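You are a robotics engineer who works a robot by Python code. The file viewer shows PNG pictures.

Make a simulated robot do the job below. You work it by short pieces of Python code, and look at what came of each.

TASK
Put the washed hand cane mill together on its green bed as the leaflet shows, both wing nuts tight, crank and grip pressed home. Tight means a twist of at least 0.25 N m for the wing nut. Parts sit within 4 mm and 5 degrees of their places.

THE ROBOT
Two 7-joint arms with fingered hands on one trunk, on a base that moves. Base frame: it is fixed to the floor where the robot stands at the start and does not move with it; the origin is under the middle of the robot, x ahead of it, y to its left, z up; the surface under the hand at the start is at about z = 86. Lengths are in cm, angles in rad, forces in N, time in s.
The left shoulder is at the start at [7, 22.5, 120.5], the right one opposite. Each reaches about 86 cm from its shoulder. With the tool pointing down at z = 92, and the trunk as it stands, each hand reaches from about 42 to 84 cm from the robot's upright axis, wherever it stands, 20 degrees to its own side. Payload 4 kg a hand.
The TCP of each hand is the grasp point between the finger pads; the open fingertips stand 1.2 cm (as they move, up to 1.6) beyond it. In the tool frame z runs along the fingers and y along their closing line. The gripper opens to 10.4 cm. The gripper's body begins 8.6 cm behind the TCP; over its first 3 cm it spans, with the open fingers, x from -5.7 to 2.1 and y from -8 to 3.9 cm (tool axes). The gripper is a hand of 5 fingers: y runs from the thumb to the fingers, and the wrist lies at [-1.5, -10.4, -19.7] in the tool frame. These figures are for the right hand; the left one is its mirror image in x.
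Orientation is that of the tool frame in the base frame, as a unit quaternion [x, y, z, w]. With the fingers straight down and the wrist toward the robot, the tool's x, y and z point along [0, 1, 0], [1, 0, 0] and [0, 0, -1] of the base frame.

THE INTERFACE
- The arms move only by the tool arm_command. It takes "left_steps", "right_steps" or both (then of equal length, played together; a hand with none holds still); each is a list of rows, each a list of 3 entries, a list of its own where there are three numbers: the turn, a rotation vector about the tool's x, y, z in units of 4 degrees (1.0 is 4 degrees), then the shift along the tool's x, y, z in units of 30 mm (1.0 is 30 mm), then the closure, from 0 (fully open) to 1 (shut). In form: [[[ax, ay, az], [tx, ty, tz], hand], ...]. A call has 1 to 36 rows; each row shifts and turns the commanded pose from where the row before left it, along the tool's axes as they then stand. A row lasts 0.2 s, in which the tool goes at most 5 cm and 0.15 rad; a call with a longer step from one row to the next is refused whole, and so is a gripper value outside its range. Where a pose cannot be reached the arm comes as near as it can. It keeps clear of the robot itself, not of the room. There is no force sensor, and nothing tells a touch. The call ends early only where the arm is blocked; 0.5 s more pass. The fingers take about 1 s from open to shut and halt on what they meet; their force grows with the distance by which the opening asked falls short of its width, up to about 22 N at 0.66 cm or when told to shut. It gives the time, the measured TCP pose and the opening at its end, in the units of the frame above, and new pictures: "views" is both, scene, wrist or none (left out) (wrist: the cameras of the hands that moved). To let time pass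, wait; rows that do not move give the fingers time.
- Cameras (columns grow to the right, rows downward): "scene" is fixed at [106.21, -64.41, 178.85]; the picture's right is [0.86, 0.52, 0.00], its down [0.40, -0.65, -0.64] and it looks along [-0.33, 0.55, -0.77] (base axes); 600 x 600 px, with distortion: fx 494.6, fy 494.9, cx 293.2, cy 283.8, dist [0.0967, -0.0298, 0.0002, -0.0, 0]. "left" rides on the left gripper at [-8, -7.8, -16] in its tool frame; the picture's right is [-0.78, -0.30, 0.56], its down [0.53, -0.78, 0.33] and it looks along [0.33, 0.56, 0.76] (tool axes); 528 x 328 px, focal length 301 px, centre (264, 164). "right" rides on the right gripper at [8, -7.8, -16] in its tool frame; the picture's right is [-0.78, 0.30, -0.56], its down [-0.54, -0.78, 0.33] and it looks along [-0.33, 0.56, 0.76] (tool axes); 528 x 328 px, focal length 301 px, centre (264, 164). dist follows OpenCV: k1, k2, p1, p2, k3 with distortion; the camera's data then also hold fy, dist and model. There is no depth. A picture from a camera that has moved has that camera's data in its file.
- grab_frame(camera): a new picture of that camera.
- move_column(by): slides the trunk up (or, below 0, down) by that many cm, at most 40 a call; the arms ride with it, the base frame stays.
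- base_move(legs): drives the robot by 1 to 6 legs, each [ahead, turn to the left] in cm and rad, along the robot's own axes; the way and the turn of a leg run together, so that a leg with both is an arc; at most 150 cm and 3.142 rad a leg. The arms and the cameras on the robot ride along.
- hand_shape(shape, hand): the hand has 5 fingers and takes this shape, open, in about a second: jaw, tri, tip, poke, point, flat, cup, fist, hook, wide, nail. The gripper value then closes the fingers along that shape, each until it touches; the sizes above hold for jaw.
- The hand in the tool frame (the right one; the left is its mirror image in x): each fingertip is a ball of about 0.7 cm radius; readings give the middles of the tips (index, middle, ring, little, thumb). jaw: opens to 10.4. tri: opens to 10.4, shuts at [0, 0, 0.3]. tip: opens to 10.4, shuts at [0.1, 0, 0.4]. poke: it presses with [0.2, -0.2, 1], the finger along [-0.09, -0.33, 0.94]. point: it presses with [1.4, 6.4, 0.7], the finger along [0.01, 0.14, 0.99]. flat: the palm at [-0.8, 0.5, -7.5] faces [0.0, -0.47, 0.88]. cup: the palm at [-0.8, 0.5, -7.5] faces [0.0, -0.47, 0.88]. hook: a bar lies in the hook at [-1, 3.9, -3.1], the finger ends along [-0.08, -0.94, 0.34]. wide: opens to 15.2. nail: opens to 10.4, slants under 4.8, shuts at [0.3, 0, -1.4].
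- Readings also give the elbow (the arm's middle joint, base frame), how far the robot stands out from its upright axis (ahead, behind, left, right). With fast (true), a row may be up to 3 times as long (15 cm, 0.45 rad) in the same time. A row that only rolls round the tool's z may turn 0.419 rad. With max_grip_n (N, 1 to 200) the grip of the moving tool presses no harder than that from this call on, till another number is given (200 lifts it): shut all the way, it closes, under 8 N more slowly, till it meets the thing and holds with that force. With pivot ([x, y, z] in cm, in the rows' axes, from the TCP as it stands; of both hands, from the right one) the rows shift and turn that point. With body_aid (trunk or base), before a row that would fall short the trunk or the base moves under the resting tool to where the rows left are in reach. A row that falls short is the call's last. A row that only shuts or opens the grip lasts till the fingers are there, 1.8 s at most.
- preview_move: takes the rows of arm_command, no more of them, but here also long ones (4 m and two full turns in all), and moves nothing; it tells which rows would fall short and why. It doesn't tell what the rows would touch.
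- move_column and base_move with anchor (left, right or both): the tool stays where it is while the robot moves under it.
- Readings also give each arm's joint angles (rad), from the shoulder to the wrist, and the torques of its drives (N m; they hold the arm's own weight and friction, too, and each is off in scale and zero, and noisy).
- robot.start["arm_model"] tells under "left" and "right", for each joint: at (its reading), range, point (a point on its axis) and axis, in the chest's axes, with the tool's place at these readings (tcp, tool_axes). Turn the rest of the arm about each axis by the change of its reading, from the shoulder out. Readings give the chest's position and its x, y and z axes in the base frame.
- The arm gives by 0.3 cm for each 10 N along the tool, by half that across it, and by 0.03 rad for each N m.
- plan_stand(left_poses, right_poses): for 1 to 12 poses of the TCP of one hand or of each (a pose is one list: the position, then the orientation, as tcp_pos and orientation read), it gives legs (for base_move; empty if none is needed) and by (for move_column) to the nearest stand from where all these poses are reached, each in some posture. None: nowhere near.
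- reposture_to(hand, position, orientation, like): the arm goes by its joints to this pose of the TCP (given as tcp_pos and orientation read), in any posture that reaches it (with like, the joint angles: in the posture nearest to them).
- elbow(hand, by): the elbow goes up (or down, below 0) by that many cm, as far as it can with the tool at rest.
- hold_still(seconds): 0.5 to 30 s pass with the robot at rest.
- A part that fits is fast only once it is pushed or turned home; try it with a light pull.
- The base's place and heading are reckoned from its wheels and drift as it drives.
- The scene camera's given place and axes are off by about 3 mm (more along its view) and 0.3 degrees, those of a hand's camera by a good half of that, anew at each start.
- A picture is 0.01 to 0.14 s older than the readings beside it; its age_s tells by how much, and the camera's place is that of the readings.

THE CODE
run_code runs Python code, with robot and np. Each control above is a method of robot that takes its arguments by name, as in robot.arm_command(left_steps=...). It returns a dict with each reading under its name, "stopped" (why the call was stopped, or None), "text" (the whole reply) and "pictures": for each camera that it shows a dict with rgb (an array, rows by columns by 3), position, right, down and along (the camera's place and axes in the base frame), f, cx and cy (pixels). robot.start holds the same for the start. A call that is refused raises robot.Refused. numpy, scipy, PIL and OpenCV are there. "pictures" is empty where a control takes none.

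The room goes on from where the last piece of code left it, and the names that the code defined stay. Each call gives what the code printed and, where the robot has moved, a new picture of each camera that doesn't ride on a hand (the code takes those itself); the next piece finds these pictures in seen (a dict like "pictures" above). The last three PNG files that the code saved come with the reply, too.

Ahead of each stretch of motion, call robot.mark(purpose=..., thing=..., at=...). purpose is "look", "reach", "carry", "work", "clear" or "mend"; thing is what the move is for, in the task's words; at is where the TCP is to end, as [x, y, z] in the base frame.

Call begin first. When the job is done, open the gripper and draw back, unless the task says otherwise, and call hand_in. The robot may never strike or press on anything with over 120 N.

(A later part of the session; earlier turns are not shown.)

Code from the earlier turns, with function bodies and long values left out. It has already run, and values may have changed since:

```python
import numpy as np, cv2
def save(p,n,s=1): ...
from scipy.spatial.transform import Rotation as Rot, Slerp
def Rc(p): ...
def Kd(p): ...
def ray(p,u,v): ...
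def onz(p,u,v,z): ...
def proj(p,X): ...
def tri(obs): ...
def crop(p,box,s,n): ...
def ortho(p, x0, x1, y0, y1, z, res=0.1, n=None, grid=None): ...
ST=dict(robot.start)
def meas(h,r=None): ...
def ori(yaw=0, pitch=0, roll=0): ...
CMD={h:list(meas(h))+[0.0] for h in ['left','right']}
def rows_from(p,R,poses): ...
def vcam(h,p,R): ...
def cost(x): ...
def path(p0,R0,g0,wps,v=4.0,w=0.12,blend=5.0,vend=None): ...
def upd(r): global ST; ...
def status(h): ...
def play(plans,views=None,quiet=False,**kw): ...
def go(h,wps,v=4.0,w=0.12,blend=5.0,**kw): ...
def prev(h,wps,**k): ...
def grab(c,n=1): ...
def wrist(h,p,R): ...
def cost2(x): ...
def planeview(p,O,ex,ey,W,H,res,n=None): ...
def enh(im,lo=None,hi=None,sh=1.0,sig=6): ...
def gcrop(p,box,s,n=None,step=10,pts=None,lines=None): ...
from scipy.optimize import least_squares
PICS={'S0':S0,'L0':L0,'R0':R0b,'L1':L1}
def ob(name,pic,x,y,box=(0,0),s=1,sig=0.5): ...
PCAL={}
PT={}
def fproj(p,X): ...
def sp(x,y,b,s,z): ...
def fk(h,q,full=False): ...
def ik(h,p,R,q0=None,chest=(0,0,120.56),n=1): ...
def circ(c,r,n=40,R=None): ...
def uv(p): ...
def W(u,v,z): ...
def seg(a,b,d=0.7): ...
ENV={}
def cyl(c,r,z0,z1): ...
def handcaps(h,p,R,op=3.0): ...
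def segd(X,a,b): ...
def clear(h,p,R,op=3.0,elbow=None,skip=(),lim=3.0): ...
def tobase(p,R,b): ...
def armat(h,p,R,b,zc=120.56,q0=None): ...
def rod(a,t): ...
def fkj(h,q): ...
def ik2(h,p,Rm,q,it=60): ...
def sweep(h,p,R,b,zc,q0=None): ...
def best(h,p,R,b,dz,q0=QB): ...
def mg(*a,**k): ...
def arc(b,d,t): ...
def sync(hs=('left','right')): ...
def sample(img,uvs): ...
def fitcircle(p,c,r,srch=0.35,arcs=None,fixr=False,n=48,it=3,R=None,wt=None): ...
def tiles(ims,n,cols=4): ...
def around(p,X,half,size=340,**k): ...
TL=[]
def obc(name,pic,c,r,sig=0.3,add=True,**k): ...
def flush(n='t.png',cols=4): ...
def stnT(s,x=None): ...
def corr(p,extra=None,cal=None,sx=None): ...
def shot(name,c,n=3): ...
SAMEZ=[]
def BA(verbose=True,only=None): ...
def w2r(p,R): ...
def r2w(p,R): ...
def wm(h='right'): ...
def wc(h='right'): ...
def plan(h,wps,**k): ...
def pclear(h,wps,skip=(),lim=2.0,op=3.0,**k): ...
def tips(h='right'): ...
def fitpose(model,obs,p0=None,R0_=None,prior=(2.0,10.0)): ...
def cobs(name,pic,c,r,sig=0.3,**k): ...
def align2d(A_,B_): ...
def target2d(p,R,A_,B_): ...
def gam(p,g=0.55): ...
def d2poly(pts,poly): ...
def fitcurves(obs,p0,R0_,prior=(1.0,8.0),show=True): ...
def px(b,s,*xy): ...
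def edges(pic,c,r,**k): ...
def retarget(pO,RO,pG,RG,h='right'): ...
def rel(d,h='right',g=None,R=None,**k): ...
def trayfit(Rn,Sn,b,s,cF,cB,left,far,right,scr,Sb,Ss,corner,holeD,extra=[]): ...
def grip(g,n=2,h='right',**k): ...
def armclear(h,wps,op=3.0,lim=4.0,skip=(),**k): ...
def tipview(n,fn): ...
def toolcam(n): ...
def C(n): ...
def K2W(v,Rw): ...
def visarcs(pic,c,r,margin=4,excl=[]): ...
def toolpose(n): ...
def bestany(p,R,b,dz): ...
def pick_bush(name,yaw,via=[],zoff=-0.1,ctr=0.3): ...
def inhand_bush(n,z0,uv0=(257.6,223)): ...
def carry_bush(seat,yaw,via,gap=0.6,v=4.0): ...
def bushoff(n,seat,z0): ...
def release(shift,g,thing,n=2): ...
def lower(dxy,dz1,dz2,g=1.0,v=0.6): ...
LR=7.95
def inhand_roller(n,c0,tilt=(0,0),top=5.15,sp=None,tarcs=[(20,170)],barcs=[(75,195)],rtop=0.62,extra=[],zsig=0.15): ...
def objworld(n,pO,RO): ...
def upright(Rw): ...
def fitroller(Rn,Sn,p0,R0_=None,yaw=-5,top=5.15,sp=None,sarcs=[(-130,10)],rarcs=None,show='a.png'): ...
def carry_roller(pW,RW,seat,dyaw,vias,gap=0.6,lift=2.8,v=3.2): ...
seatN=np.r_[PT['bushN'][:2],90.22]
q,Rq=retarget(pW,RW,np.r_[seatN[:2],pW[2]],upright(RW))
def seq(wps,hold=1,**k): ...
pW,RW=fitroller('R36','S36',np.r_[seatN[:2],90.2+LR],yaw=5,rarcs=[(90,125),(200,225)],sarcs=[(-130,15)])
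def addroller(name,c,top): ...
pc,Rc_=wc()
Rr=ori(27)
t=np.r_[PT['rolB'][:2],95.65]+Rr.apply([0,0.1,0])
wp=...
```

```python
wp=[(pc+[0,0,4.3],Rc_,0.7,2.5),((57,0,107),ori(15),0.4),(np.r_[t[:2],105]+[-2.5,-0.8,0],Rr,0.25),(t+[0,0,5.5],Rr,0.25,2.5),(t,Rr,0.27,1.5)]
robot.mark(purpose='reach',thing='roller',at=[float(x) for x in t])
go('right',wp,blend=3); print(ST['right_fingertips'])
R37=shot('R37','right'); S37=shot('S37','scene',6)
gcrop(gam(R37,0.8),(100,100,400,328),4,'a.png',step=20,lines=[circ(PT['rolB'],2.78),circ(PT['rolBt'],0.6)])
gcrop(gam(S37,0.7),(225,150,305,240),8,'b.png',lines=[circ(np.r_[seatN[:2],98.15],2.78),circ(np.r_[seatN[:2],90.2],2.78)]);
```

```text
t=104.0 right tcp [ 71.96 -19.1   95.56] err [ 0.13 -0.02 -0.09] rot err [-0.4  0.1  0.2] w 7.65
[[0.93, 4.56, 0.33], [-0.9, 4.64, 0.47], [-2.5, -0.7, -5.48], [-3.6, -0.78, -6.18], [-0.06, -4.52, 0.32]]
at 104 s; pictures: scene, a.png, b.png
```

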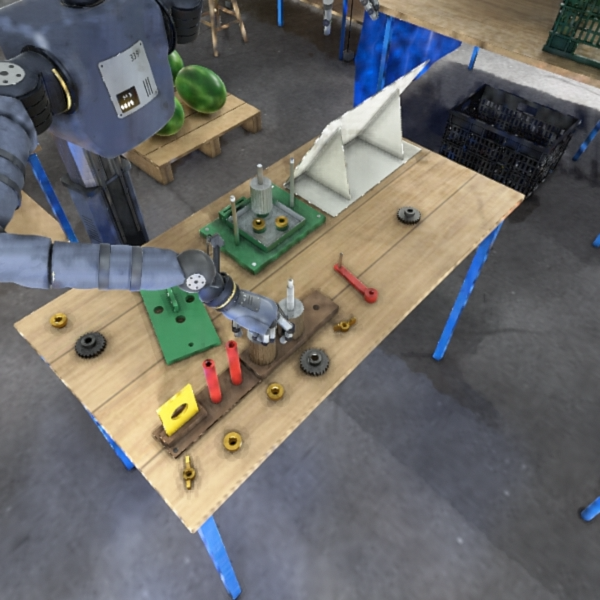

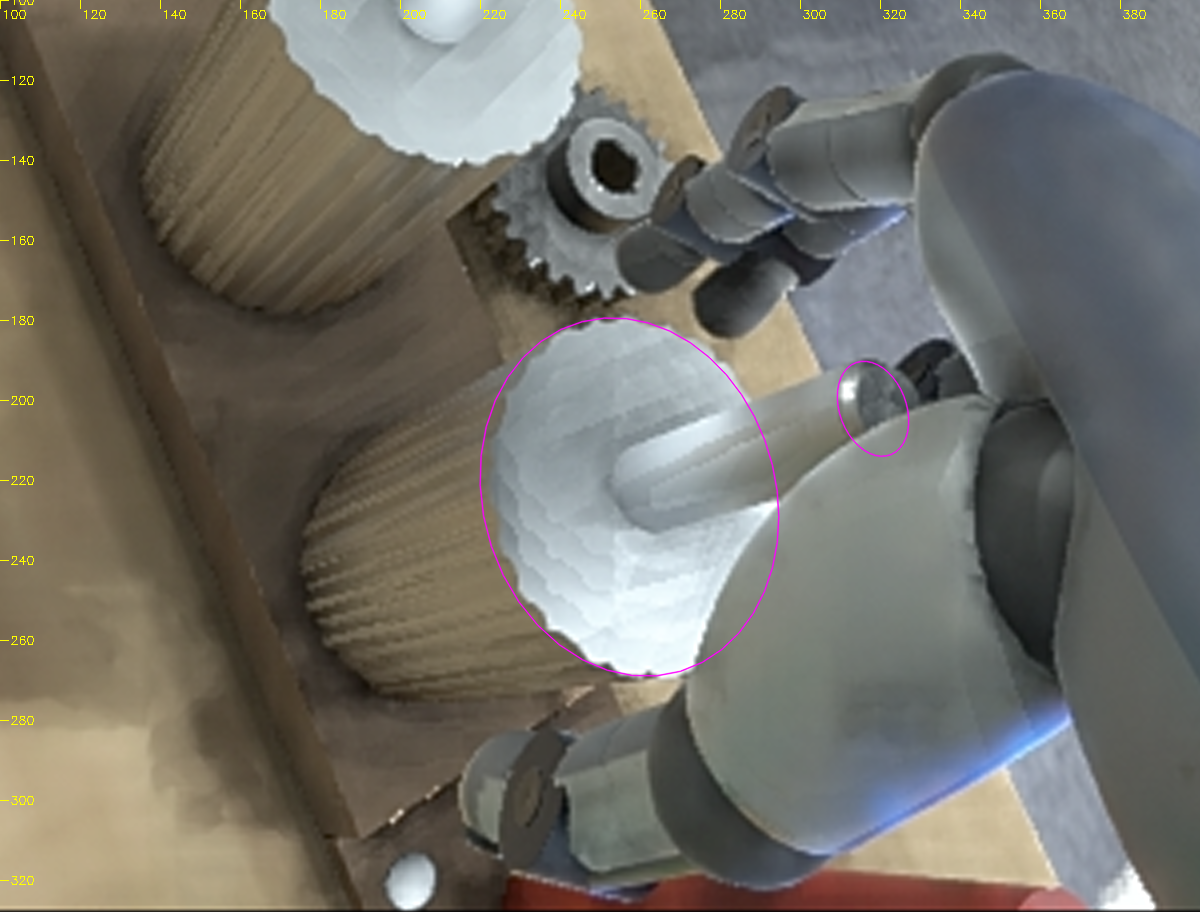

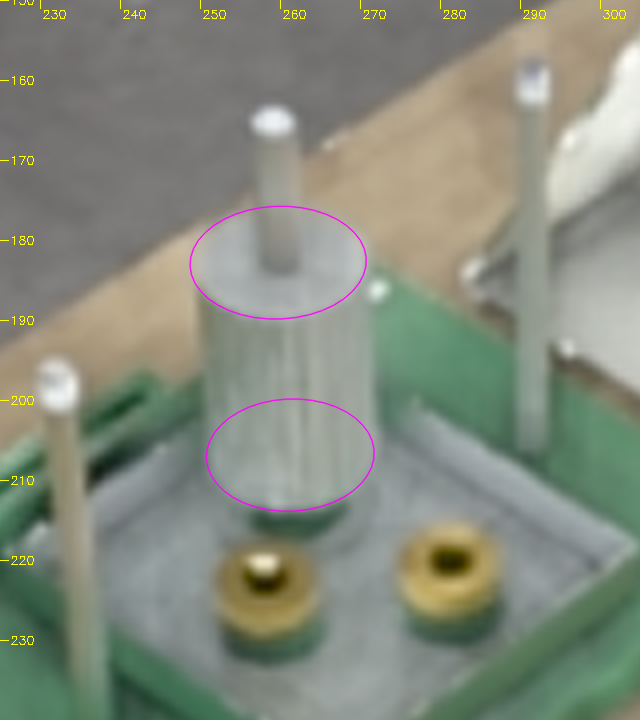

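```python
obc('rolB','R37',PT['rolB'],2.78,srch=0.25,arcs=[(30,200)],fixr=True,sig=0.5); obc('rolD','R37',PT['rolD'],2.78,srch=0.25,arcs=visarcs('R37',PT['rolD'],2.9),sig=0.4)
obc('gear2','R37',PT['gear2'],1.28,srch=0.25,arcs=[(30,260)],sig=0.4); ob('rackscr','R37',411,881,(100,100),4,0.5)
BA(only=['rol','gear']); flush(cols=3)
r=grip(1.0,2,max_grip_n=16); print(ST['right_fingertips'])
R38=shot('R38','right',2); PCAL['R38']=PCAL['R37']
pW=PT['rolB'].copy(); RW=Rot.identity()
seatF=np.r_[PT['bushF'][:2],90.2]
wp,q,Rq=carry_roller(pW,RW,seatF,3,[(64,-12),(61,10)],lift=4.8)
del ENV['rolB']
armclear('right',wp+[(q-[0,0,2.4],Rq,1.0)],op=5.6,v=3.2,blend=2.5)
def partclear(wp,off,r,z0,z1,skip=(),**k):
    worst={}
    for p,R,g in plan('right',wp,**k):
        p,R=r2w(p,R); c=p+R.apply(off)
        for n,X in ENV.items():
            if n in skip: continue
            m=(X[:,2]>c[2]+z0-0.5)&(X[:,2]<c[2]+z1+0.5)
            if m.any():
                d=np.linalg.norm(X[m,:2]-c[:2],axis=1).min()-r
                if d<min(4,worst.get(n,(9,))[0]): worst[n]=(round(float(d),1),p.round(0).tolist())
    print('part clearance',worst)
pc,Rc_=wc(); partclear(wp,Rc_.inv().apply(pW-pc),2.8,-9.7,0,v=3.2,blend=2.5)
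ok=prev('right',wp+[(q-[0,0,2.4],Rq,1.0)],v=3.2,blend=2.5)
```

```text
rolB R37 [ 71.74 -19.34  96.12] r 2.78 rms 0.014
rolD R37 [ 73.51 -11.    96.12] r 2.77 rms 0.009
gear2 R37 [ 81.61 -14.5   88.35] r 1.41 rms 0.010
cost 38.4 n 191 {'scene': [0.04, 0.06, 0.87, 0.18, -0.12, 0.13], 'left': [-0.02, 0.04, 0.01, 0.11, -0.19, 0.02], 'right': [-0.14, -0.27, -0.1, -0.03, -0.21, -0.19]} {'B': [-0.18, -0.1, -0.08], 'M': [-0.19, -0.02, -0.05]}
  rolA [75.19 -2.62 96.1 ] 4
  rolAt [ 75.2   -2.61 101.25] 3
  rolD [ 73.42 -10.91  96.11] 3
  rolDt [ 73.44 -10.87 104.94] 2
  rolB [ 71.64 -19.21  96.11] 3
  rolBt [ 71.68 -19.18 101.29] 2
  gear2 [ 81.55 -14.39  88.31] 3
t=105.7 right tcp [ 71.93 -19.13  95.52] err [ 0.1  -0.05 -0.13] rot err [-0.4 -0.   0.2] w 4.94
[[0.96, 3.21, 0.41], [-0.93, 3.22, 0.33], [-2.52, -0.71, -5.79], [-3.59, -0.83, -6.56], [0.06, -3.25, 0.34]]
clearance {'rolD': (1.3, 'fing', [67.0, -15.0, 101.0]), 'sp1': (3.6, 'thumb', [72.0, -19.0, 97.0]), 'mN': (1.7, 'thumb', [54.0, 16.0, 98.0])} | joint margin 0.45 end q [ 1.31  0.14 -1.72  1.93  0.63 -1.35  1.4 ] elbow [ 52. -21. 120.]
part clearance {'rolD': (1.7, [69.0, -17.0, 101.0]), 'sp1': (3.9, [72.0, -19.0, 97.0]), 'mN': (1.9, [54.0, 16.0, 100.0])}
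21 every row is in reach
at 106 s; pictures: scene, t.png
```

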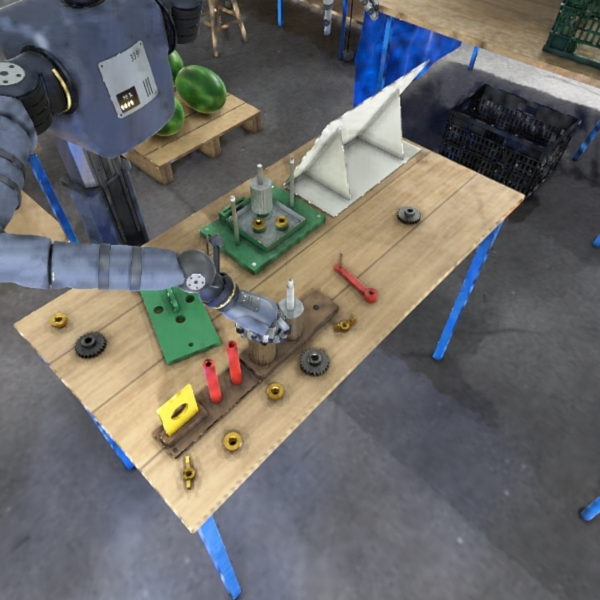

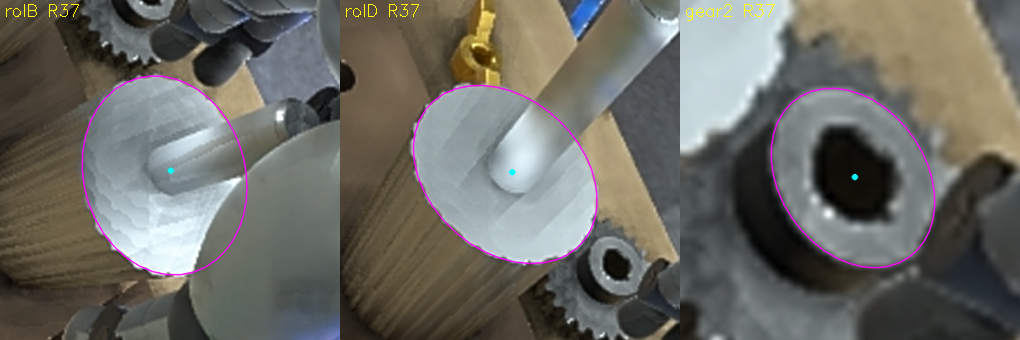

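```python
wp,q,Rq=carry_roller(pW,RW,seatF,3,[(62.5,-17),(60.5,10)],lift=4.8)
armclear('right',wp,op=5.6,v=3.5,blend=2.2); partclear(wp,Rc_.inv().apply(pW-pc),2.8,-9.7,0,v=3.5,blend=2.2)
robot.mark(purpose='carry',thing='roller',at=[float(x) for x in q-[0,0,2.35]])
r=go('right',wp,v=3.5,blend=2.2); print(ST['right_fingertips'],ST['right_joint torques'],ST['right_elbow'])
R39=shot('R39','right',3); S39=shot('S39','scene',5)
top=seatF+[0,0,0.6+1.75+LR]; L=[circ(top,2.78),circ(top-[0,0,LR],2.78)]
gcrop(gam(R39,0.7),(0,0,400,328),3.3,'a.png',lines=L,step=20,pts=np.array([PT[k] for k in ['scrNL','scrFL','bushD','rodL','lfBack']]))
gcrop(gam(S39,0.7),(235,150,315,240),10,'b.png',lines=L);
```

```text
clearance {'rolD': (2.4, 'fing', [72.0, -19.0, 97.0]), 'sp1': (3.6, 'thumb', [72.0, -19.0, 97.0]), 'mN': (2.2, 'thumb', [54.0, 16.0, 100.0])} | joint margin 0.39 end q [ 1.34  0.14 -1.67  1.96  0.68 -1.38  1.38] elbow [ 52. -21. 121.]
part clearance {'rolD': (2.9, [71.0, -19.0, 100.0]), 'sp1': (3.9, [72.0, -19.0, 97.0]), 'mN': (1.9, [54.0, 16.0, 100.0])}
t=110.1 right tcp [54.63 16.15 99.91] err [ 0.11  0.04 -0.13] rot err [-0.3 -0.1 -0.2] w 4.72
[[0.93, 3.1, 0.44], [-0.83, 3.11, 0.35], [-2.51, -0.56, -6.48], [-3.65, -0.62, -7.01], [-0.04, -3.33, 0.31]] [15.85, -1.16, 9.32, 1.95, -1.32, 0.27, 0.04] [52.17, -20.63, 120.92]
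at 110 s; pictures: scene, a.png, b.png
```

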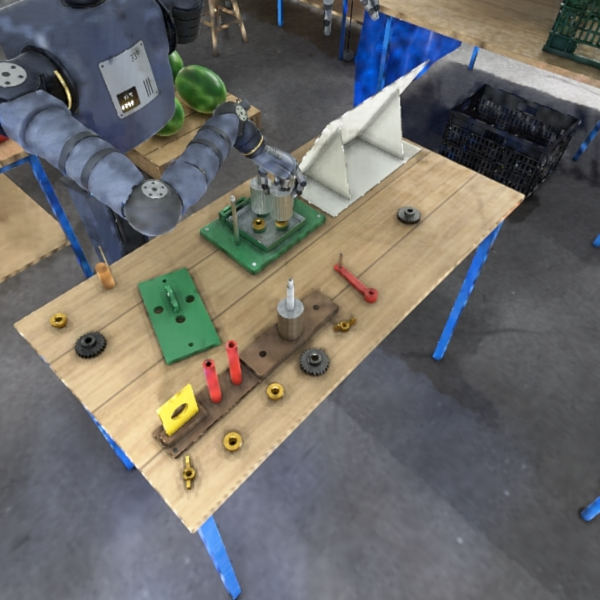

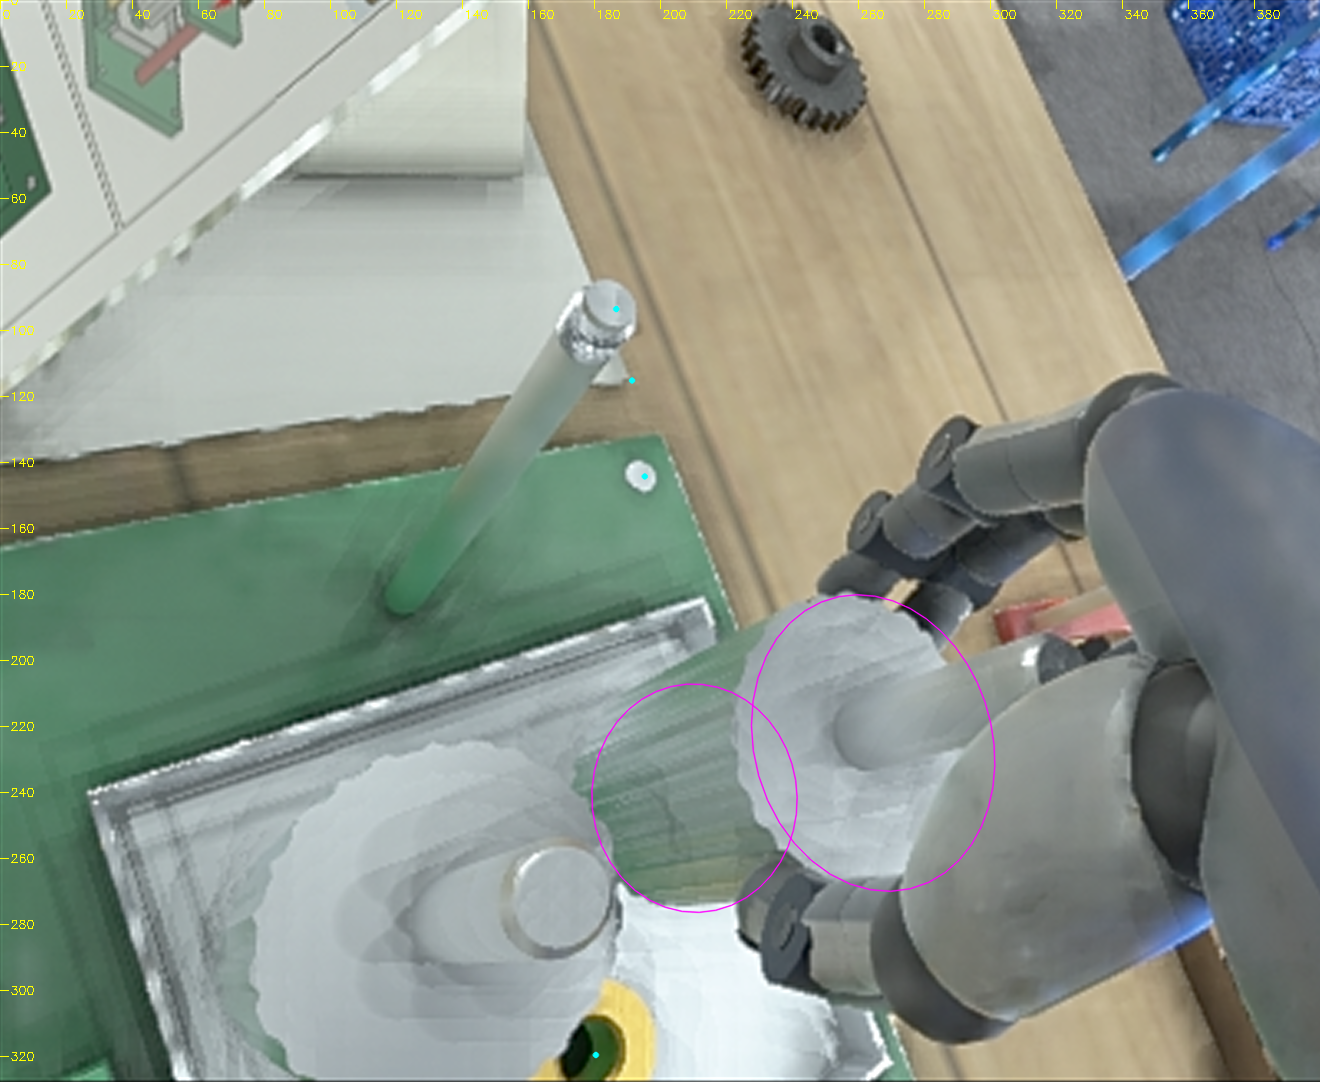

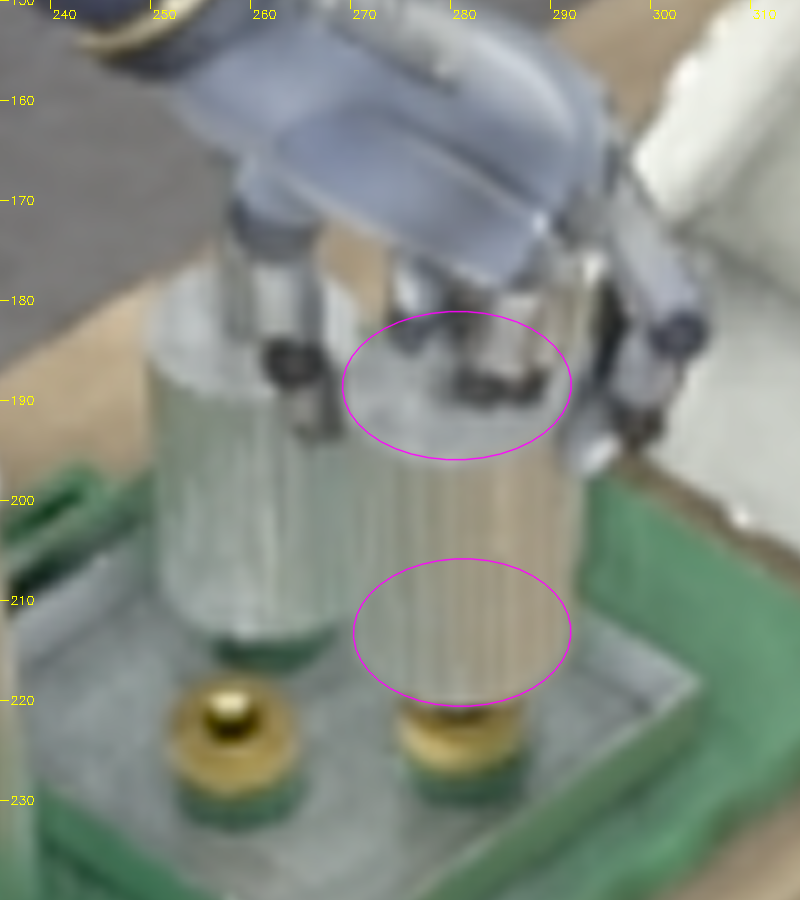

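```python
PICS['R39']['rgb']=gam(PICS['R39'],0.8)['rgb']
obc('scrFL','R39',PT['scrFL'],0.5,srch=0.25,sig=0.4)
obc('bushD','R39',PT['bushD'],1.65,srch=0.2,arcs=[(-40,25)],fixr=True,sig=1.0,add=False)
obc('rodL','R39',onz(R39,607/3.3,303/3.3,103.3),0.4,srch=0.08,sig=0.6)
obc('mNt','R39',onz(R39,562/3.3,899/3.3,103.3),0.52,srch=0.08,sig=0.5); ob('mNt','S37',273,121,(225,150),8,0.4)
ob('gear3','R39',826,39,(0,0),3.3,0.7); ob('gear3','S0',476,481,(370,170),12,0.4); ob('gear3','L0',533,336,(0,0),2,0.7)
ob('bushD','R39',590,1052,(0,0),3.3,1.5)
SAMEZ.append(['gear1','gear2','gear3'])
BA(only=['bushF','rodL','mN','gear']); flush('c.png')
gcrop(gam(C('R39'),0.8),(160,165,330,290),7.5,'a.png');
```

```text
scrFL R39 [60.54 24.69 87.99] r 0.51 rms 0.009
bushD R39 [49.62 12.31 90.15] r 1.65 rms 0.011
rodL R39 [ 52.32  24.48 103.3 ] r 0.41 rms 0.013
mNt R39 [ 47.15  17.69 103.3 ] r 0.59 rms 0.012
cost 42.3 n 203 {'scene': [0.03, 0.08, 0.87, 0.17, -0.11, 0.13], 'left': [-0.02, 0.04, -0.04, 0.12, -0.17, 0.0], 'right': [-0.15, -0.24, -0.11, -0.04, -0.22, -0.2]} {'B': [-0.18, -0.11, -0.06], 'M': [-0.18, -0.01, -0.06]}
  rodL [ 52.35  24.41 103.28] 4
  rodLb [52.35 24.42 87.85] 2
  gear2 [ 81.54 -14.39  88.27] 3
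  bushF [54.33 16.   90.14] 2
  mNt [ 47.13  17.64 103.44] 2
  gear3 [80.61 38.87 88.26] 3
at 110 s; pictures: c.png, a.png
```

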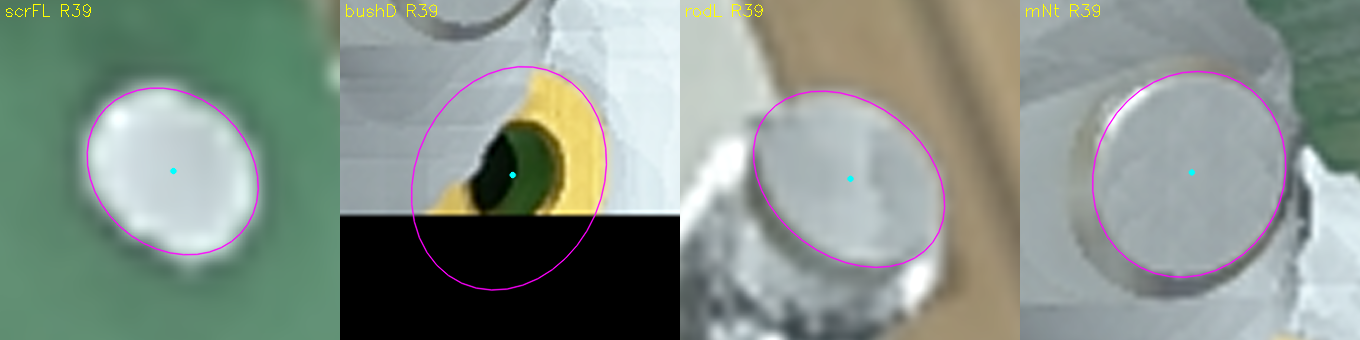

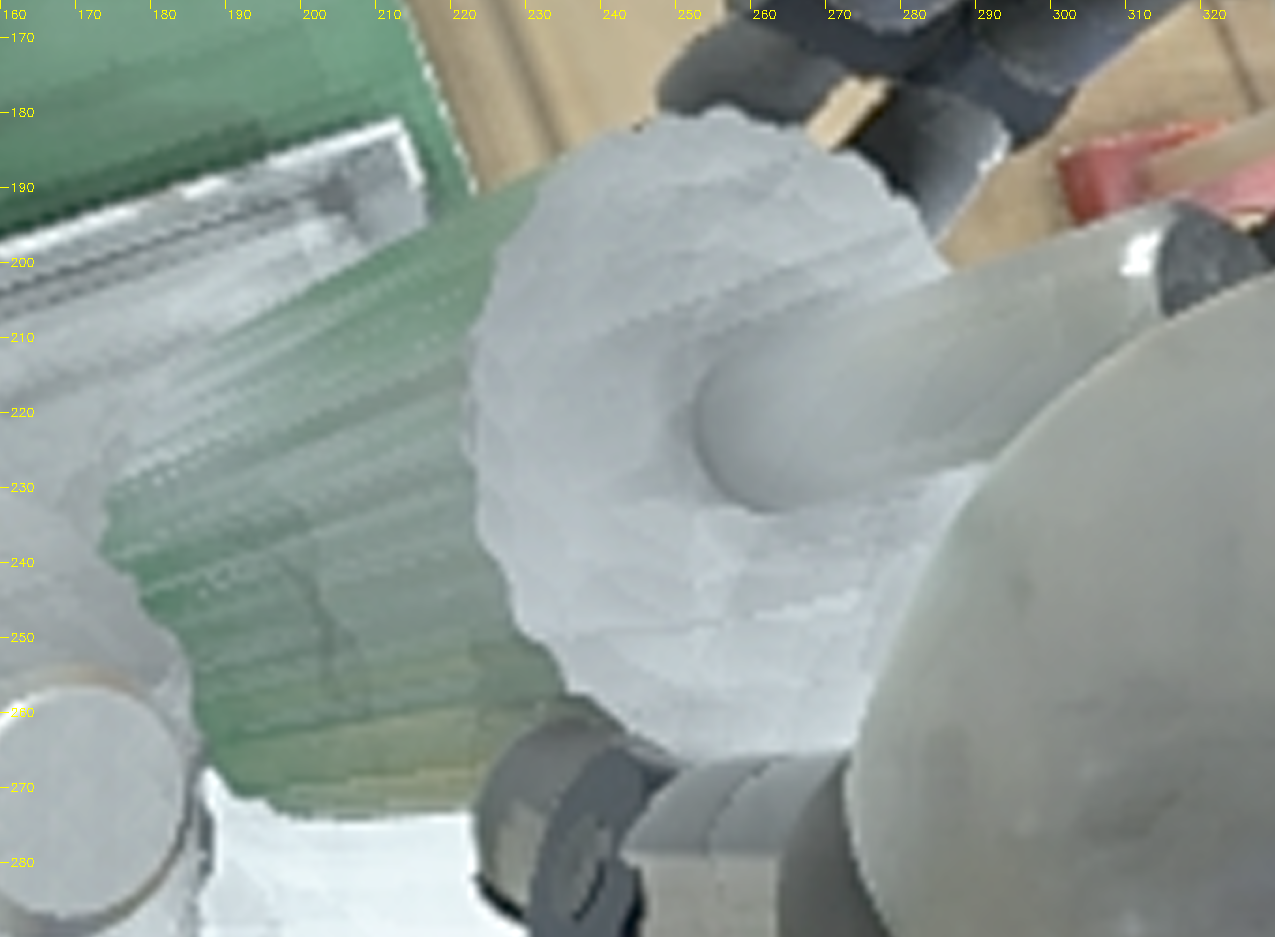

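```python
def fitcurves(obs,p0,R0_,prior=(1.0,8.0),show=True):
    cams={o[1]:C(o[1]) for o in obs}
    rays={i:np.array([ray(cams[o[1]],u,v)[1] for u,v in np.atleast_2d(o[2])]) for i,o in enumerate(obs) if isinstance(o[0],float)}
    def pose(x): return p0+x[:3],Rot.from_rotvec(np.radians(x[3:]))*R0_
    pr=np.r_[np.broadcast_to(prior[0],3),np.broadcast_to(prior[1],3)]
    def f(x,parts=False):
        p,R=pose(x);out=[]
        for i,(m,k,pts,s) in enumerate(obs):
            if isinstance(m,float):
                a=R.apply([0,0,1]); n=np.cross(rays[i],a); n/=np.linalg.norm(n,axis=1)[:,None]; dv=p-cams[k]['position']
                dep=np.linalg.norm(np.cross(dv,a))/np.linalg.norm(np.cross(rays[i],a),axis=1)
                out.append((np.abs(n@dv)-m)*cams[k]['f']/dep/s); continue
            m=np.array(m,float);pts=np.atleast_2d(np.array(pts,float))
            out.append(((fproj(cams[k],R.apply(m)+p)[0]-pts[0]) if m.ndim==1 else d2poly(pts,fproj(cams[k],R.apply(m)+p)))/s)
        return out if parts else np.concatenate(out+[x/pr])
    r=least_squares(f,np.zeros(6),loss='soft_l1',f_scale=2); p,R=pose(r.x)
    sd=np.sqrt(np.diag(np.linalg.inv(r.jac.T@r.jac)))
    if show: print('pose',p.round(2),'euler zyx',R.as_euler('ZYX',degrees=True).round(2),'sd',sd.round(2),'rms',[round(float(np.sqrt((o**2).mean())),1) for o in f(r.x,True)])
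    return p,R
b=(160,165);s=7.5; p0=seatF+[-0.1,0.2,0.5+1.75+LR]
o=[(circ([0,0,0],2.78),'R39',px(b,s,720,105,835,152,920,210,600,138,492,255,467,345,463,430,478,535,520,635),0.8),
   (circ([0,0,-LR],2.78),'R39',px(b,s,103,510,235,797,290,816),1.0),
   (2.78,'R39',px(b,s,480,195,300,295,195,350,340,818,465,812),0.8),
   (0.65,'R39',px(b,s,800,305,1000,255,1150,205,850,497,980,465),1.0),
   (circ([0,0,0],2.78),'S39',edges('S39',p0,2.78,srch=0.2,arcs=[(-130,0)],fixr=True),1.0),(circ([0,0,-LR],2.78),'S39',edges('S39',p0-[0,0,LR],2.78,srch=0.2,arcs=[(-100,15)],fixr=True),1.2)]
pW,RW=fitcurves(o,p0,Rot.identity(),prior=(1,[8,8,0.01])); seatF=np.r_[PT['bushF'][:2],90.17]
print('axis',RW.apply([0,0,1]).round(3),'stub',(pW+RW.apply([0,0,-LR-1.75])).round(2),seatF)
L=[circ(pW,2.78,R=RW),circ(pW+RW.apply([0,0,-LR]),2.78,R=RW),circ(pW+RW.apply([0,0,5.2]),0.6,R=RW)]
TL.append(around(gam(C('R39'),0.7),pW-[0,0,2],6.5,lines=L));TL.append(around(gam(C('S39'),0.7),pW-[0,0,3],6.5,lines=L)); flush()
```

```text
S39 [ 54.32  15.96 100.4 ] r 2.78
S39 [54.28 16.11 92.45] r 2.78
pose [ 54.18  16.15 100.26] euler zyx [0.   0.05 0.9 ] sd [0.03 0.02 0.05 0.25 0.38 0.01] rms [0.6, 0.3, 0.4, 1.6, 0.1, 0.1]
axis [ 0.001 -0.016  1.   ] stub [54.17 16.31 90.56] [54.32513934 16.00359029 90.17      ]
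at 110 s; pictures: t.png
```

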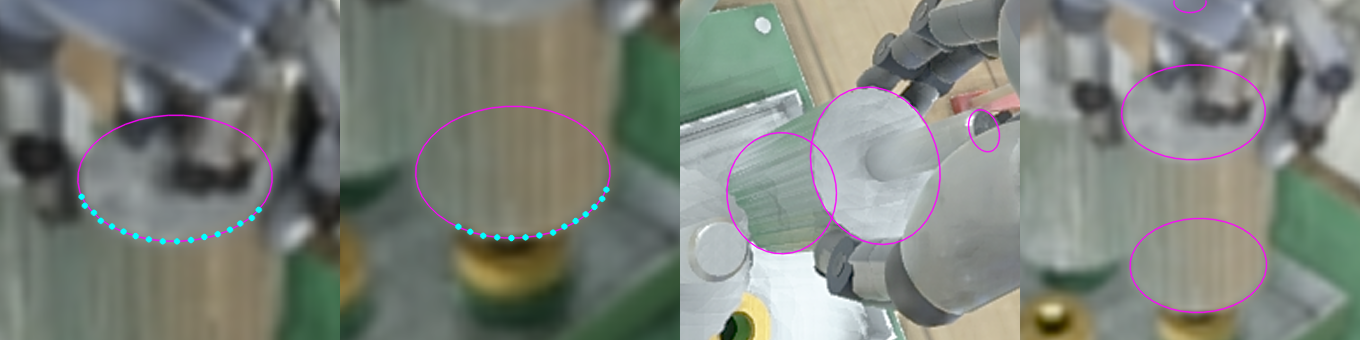

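```python
def insert_roller(pW,RW,seat):
    q,Rq=retarget(pW,RW,np.r_[seat[:2],pW[2]],upright(RW)); t0=np.array(ST['right_joint torques'])
    gap=pW[2]-LR-1.75-seat[2]
    seq([(q,Rq,1.0),(q-[0,0,gap+0.7],Rq,1.0)],v=0.5,w=0.02); t1=np.array(ST['right_joint torques']); print((t1-t0).round(2))
    ez=meas('right')[0][2]-CMD['right'][0][2]
    if abs(t1[4]-t0[4])<0.35 and ez<0.22:
        rel([0,0,-1.15],v=0.6); print((np.array(ST['right_joint torques'])-t0).round(2),ST['right_fingertips']); return True
    print('held up'); return False
ok=insert_roller(pW,RW,seatF)
S40=shot('S40','scene',5); R40=shot('R40','right',2)
L=[circ(seatF+[0,0,LR],2.78),circ(seatF,2.78)]
tiles([gcrop(gam(R40,0.7),(160,165,330,290),5,lines=L),gcrop(gam(S40,0.7),(235,160,315,240),7.8,lines=L)],'a.png')
```

```text
t=111.3 right tcp [54.59 15.91 98.74] err [-0.07 -0.05 -0.21] rot err [-0.1  0.1 -0. ] w 4.72
[-0.21 -0.35 -0.4  -0.53 -0.11  0.09  0.06]
t=112.1 right tcp [54.72 15.96 97.71] err [ 0.06  0.   -0.09] rot err [-0.   0.1 -0. ] w 4.72
[-1.73 -0.16 -1.57 -0.54  0.38 -0.05  0.08] [[0.93, 3.1, 0.44], [-0.9, 3.05, 0.43], [-2.52, -0.51, -6.59], [-3.65, -0.62, -7.01], [0.11, -3.3, 0.25]]
at 112 s; pictures: scene, a.png
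```

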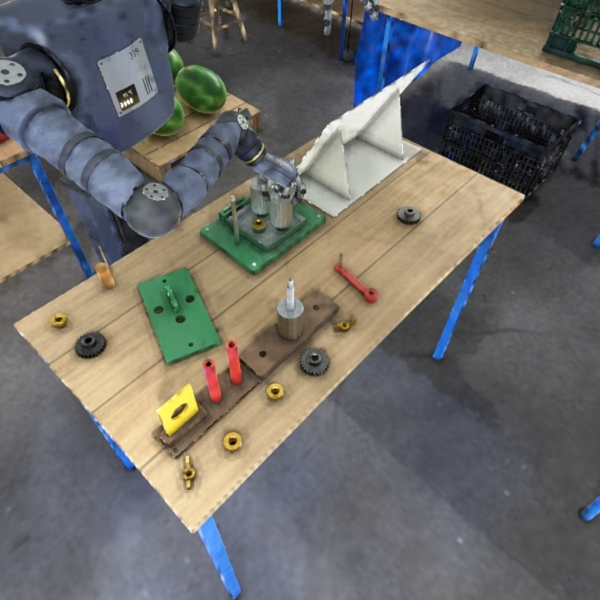

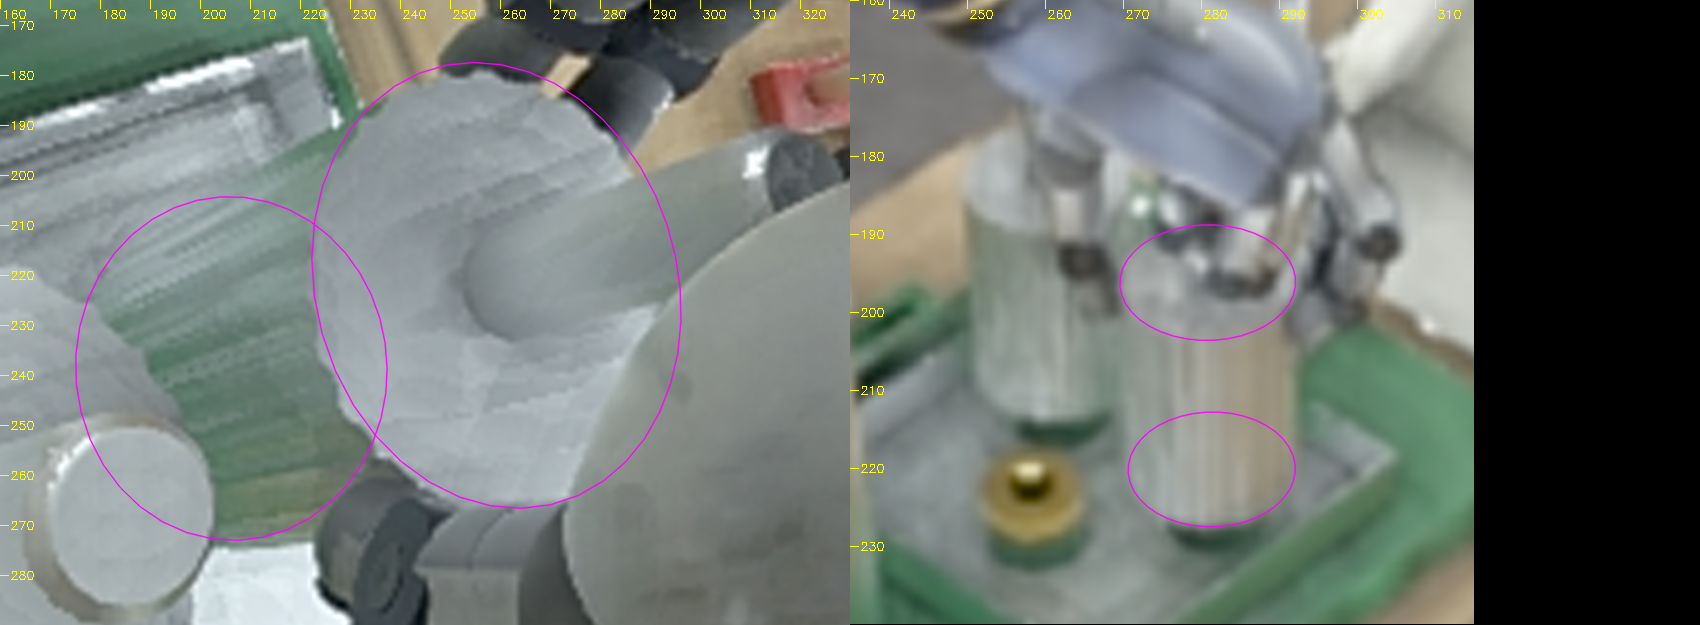

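```python
addroller('mF',PT['bossF'],103.4)
release([0,0,0],0.37,'roller',n=2)
pc,Rc_=wc()
Rr=ori(0); t=np.r_[PT['rolD'][:2],99.0]+Rr.apply([0,0.15,0])
wp=[(pc+[0,0,7.8],Rc_,0.37,3.0),((66,0,108),ori(10),0.6),(np.r_[t[:2],108.3]+[-0.8,1.0,0],Rr,0.66),(t+[0,0,5],Rr,0.66,2.5),(t,Rr,0.68,1.8)]
armclear('right',wp,op=3.5,blend=2.5,lim=2.5,skip=['mF']); armclear('right',wp[:2],op=6.4,blend=2.5,lim=2.5)
if prev('right',wp,blend=2.5):
    robot.mark(purpose='reach',thing='drive roller',at=[float(x) for x in t])
    go('right',wp,blend=2.5); print(ST['right_fingertips'])
    R41=shot('R41','right'); S41=shot('S41','scene',6)
    gcrop(gam(R41,0.8),(100,100,400,328),4,'a.png',step=20,lines=[circ(PT['rolD'],2.78),circ(PT['rolDt'],0.45)])
    gcrop(gam(S41,0.7),(225,150,305,240),8,'b.png',lines=[circ(np.r_[PT[k][:2],z],2.78) for k in ['bushN','bushF'] for z in (90.17,98.12)]);
```

```text
t=113.8 right tcp [54.58 15.97 97.63] err [-0.08  0.01 -0.17] rot err [-0.1  0.1 -0.2] w 6.60
clearance {'rolD': (-0.3, 'palm', [74.0, -11.0, 99.0])} | joint margin 0.50 end q [ 1.31  0.7  -1.55  1.72  0.75 -1.16  1.19] elbow [ 46. -38. 123.]
clearance {'mN': (1.9, 'thumb', [55.0, 16.0, 99.0]), 'mF': (0.4, 'thumb', [55.0, 16.0, 99.0])} | joint margin 0.50 end q [ 1.46  0.55 -1.5   1.97  0.87 -1.41  1.27] elbow [ 49. -34. 126.]
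17 every row is in reach
t=117.6 right tcp [ 73.75 -10.87  98.91] err [ 0.01 -0.03 -0.09] rot err [-0.4  0.1  0.3] w 3.25
[[0.81, 2.4, 0.37], [-0.86, 2.41, 0.4], [-2.47, -0.72, -5.49], [-3.72, -0.81, -6.23], [-0.02, -2.57, 0.21]]
at 118 s; pictures: scene, a.png, b.png
```

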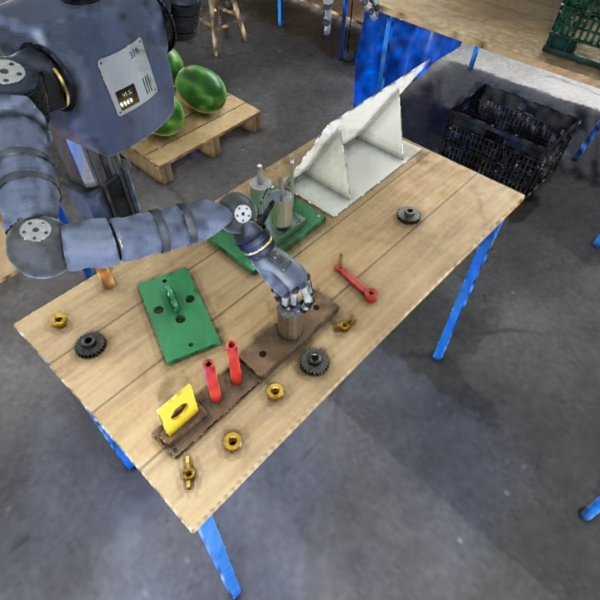

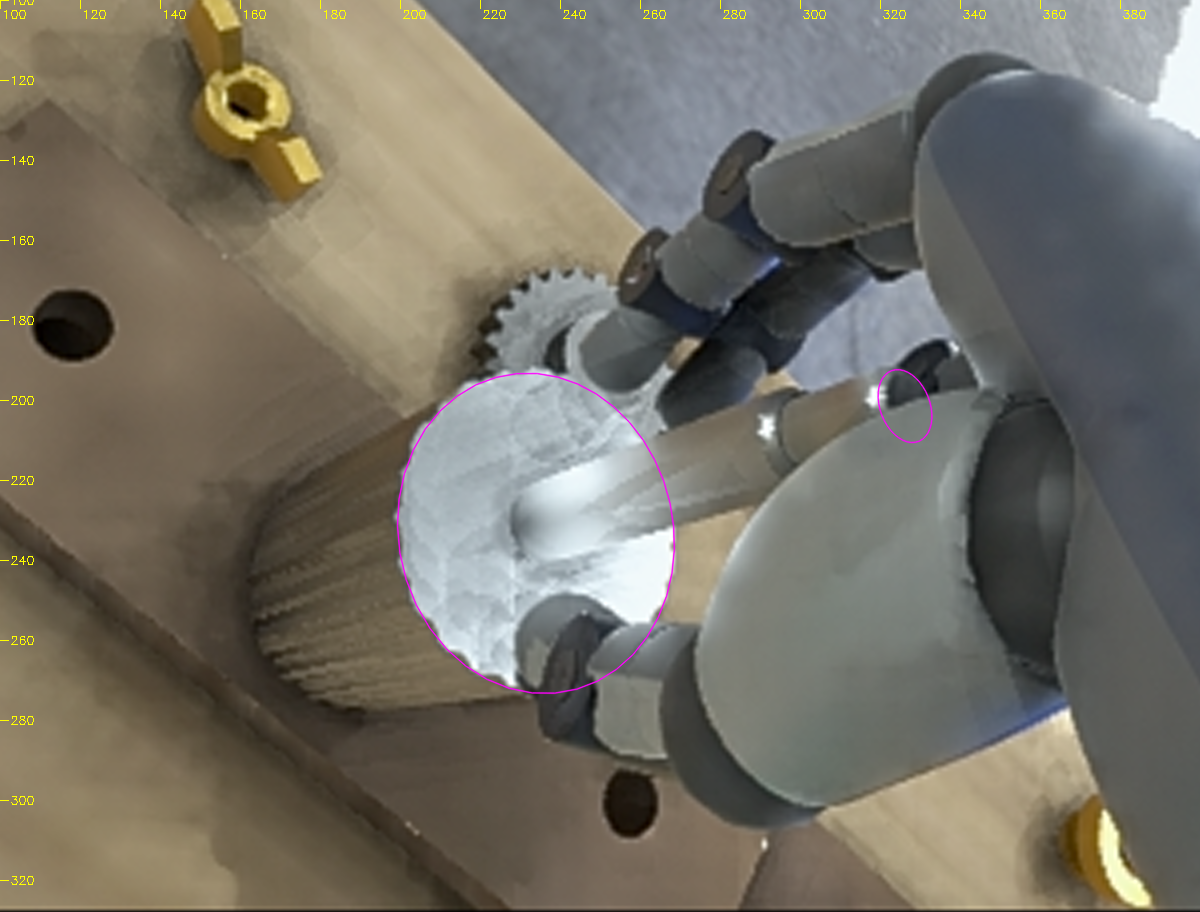

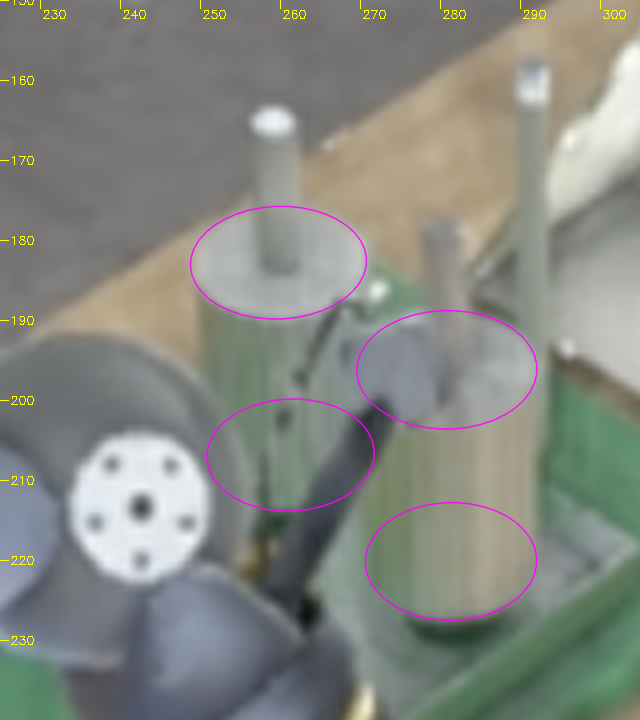

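```python
obc('nut2','R41',PT['nut2'],1.05,srch=0.2); obc('rolD','R41',PT['rolD'],2.78,srch=0.2,arcs=[(20,170)],fixr=True,sig=0.5); TL.clear()
GD=0.962
r=grip(GD,1,max_grip_n=200); print(ST['right_fingertips'])
robot.mark(purpose='carry',thing='drive roller',at=[49.8,12.1,101.1])
r=rel([0,0,1.2],v=0.6); print(ST['right_fingertips'],ST['right_joint torques'])
R42=shot('R42','right',2); S42=shot('S42','scene',4)
pW,RW=fitroller('R42','S42',PT['rolD']+[0,0,1.1],yaw=0,top=8.85)
```

```text
nut2 R41 [82.89 -2.94 87.16] r 1.06 rms 0.008
rolD R41 [ 73.42 -10.87  96.1 ] r 2.78 rms 0.035
t=119.1 right tcp [ 73.71 -10.87  98.93] err [-0.03 -0.03 -0.07] rot err [-0.3 -0.   0.3] w 0.68
[[0.81, 1.01, 0.28], [-0.89, 0.74, 0.34], [-2.52, -0.71, -5.89], [-3.48, -0.84, -6.57], [0.14, -1.14, 0.32]]
t=120.9 right tcp [ 73.72 -10.93 100.08] err [-0.02 -0.09 -0.12] rot err [-0.4  0.1  0.3] w 0.61
[[0.88, 1.11, 0.34], [-0.91, 0.86, 0.34], [-2.49, -0.49, -6.51], [-3.75, -0.55, -6.99], [-0.01, -1.04, 0.22]] [18.41, 1.8, 9.56, 0.86, -1.09, 0.64, 0.04]
R42 [ 73.18 -10.75  97.2 ] r 2.78
R42 [ 73.31 -10.89  89.25] r 2.78
S42 [ 73.4  -10.97  97.2 ] r 2.78
S42 [ 73.59 -10.93  89.25] r 2.78
pose [ 73.31 -10.82  96.93] euler zyx [ 0.   -0.46 -0.98] sd [0.03 0.03 0.06 0.32 0.33 0.01] rms [0.3, 0.3, 0.1, 0.5]
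axis [-0.008  0.017  1.   ] stub [ 73.38 -10.98  87.23]
at 121 s; pictures: scene, t.png
```

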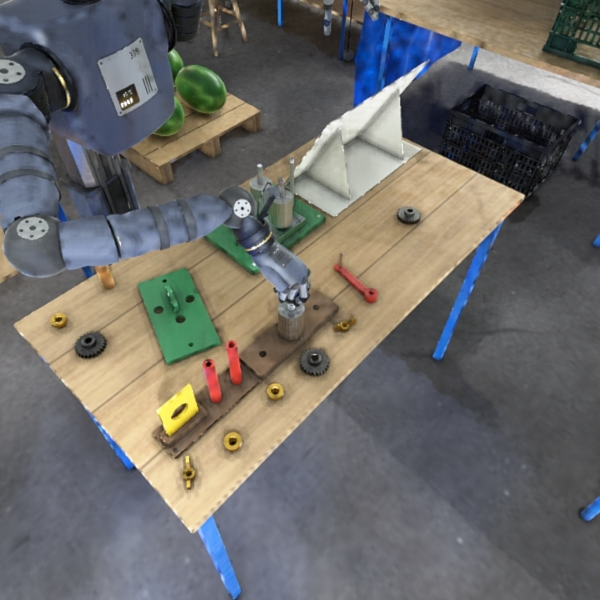

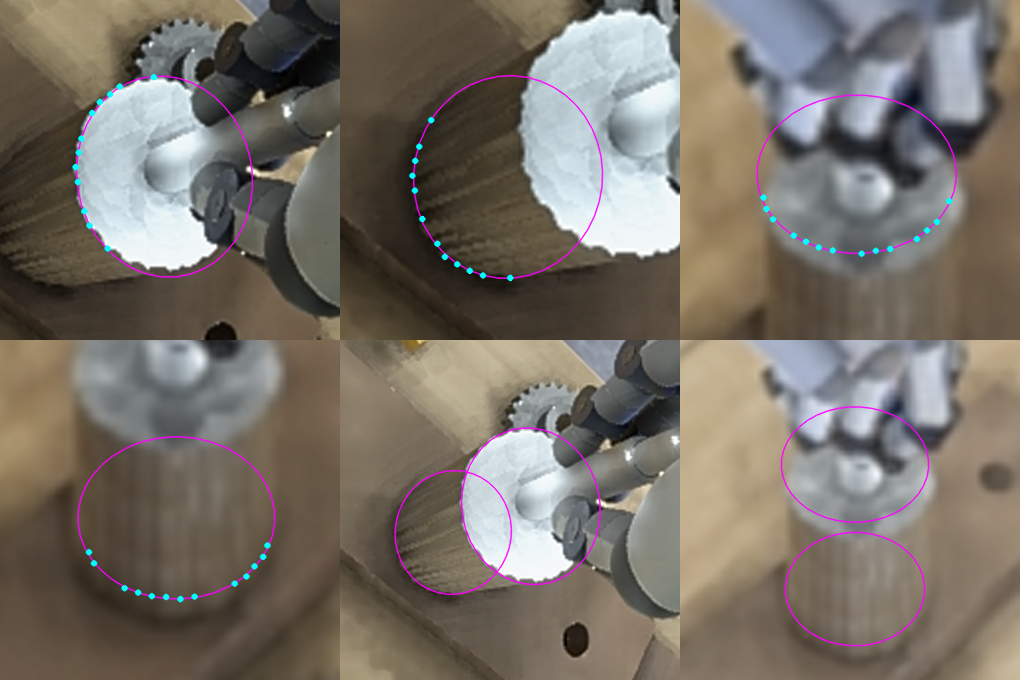

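```python
import inspect
print(ST.keys() if hasattr(ST,'keys') else ST)
print(wm(), wc())
```

```text
dict_keys(['stopped', 'text', 'clock', 'left_tcp_pos', 'left_orientation', 'left_grip_width', 'left_shape', 'left_fingertips', 'left_joint angles', 'left_joint torques', 'left_elbow', 'right_tcp_pos', 'right_orientation', 'right_grip_width', 'right_shape', 'right_fingertips', 'right_joint angles', 'right_joint torques', 'right_elbow', 'trunk travel left (down, up)', 'robot x, y, heading', 'stands out', 'chest position', 'chest axes', 'pictures', 'arm_model', "left joints allow a turn about the tool's z of", "right joints allow a turn about the tool's z of"])
(array([ 73.52873499, -11.00183817, 100.08      ]), Rotation.from_matrix(array([[-0.00461009,  0.99998839, -0.00140184],
                            [ 0.99996439,  0.00460007, -0.00707452],
                            [-0.00706799, -0.0014344 , -0.99997399]]))) (array([ 73.5479499 , -10.91314887, 100.2       ]), Rotation.from_matrix(array([[ 0.,  1.,  0.],
                            [ 1.,  0.,  0.],
                            [ 0.,  0., -1.]])))
at 121 s; pictures: none, as the robot has not moved
```

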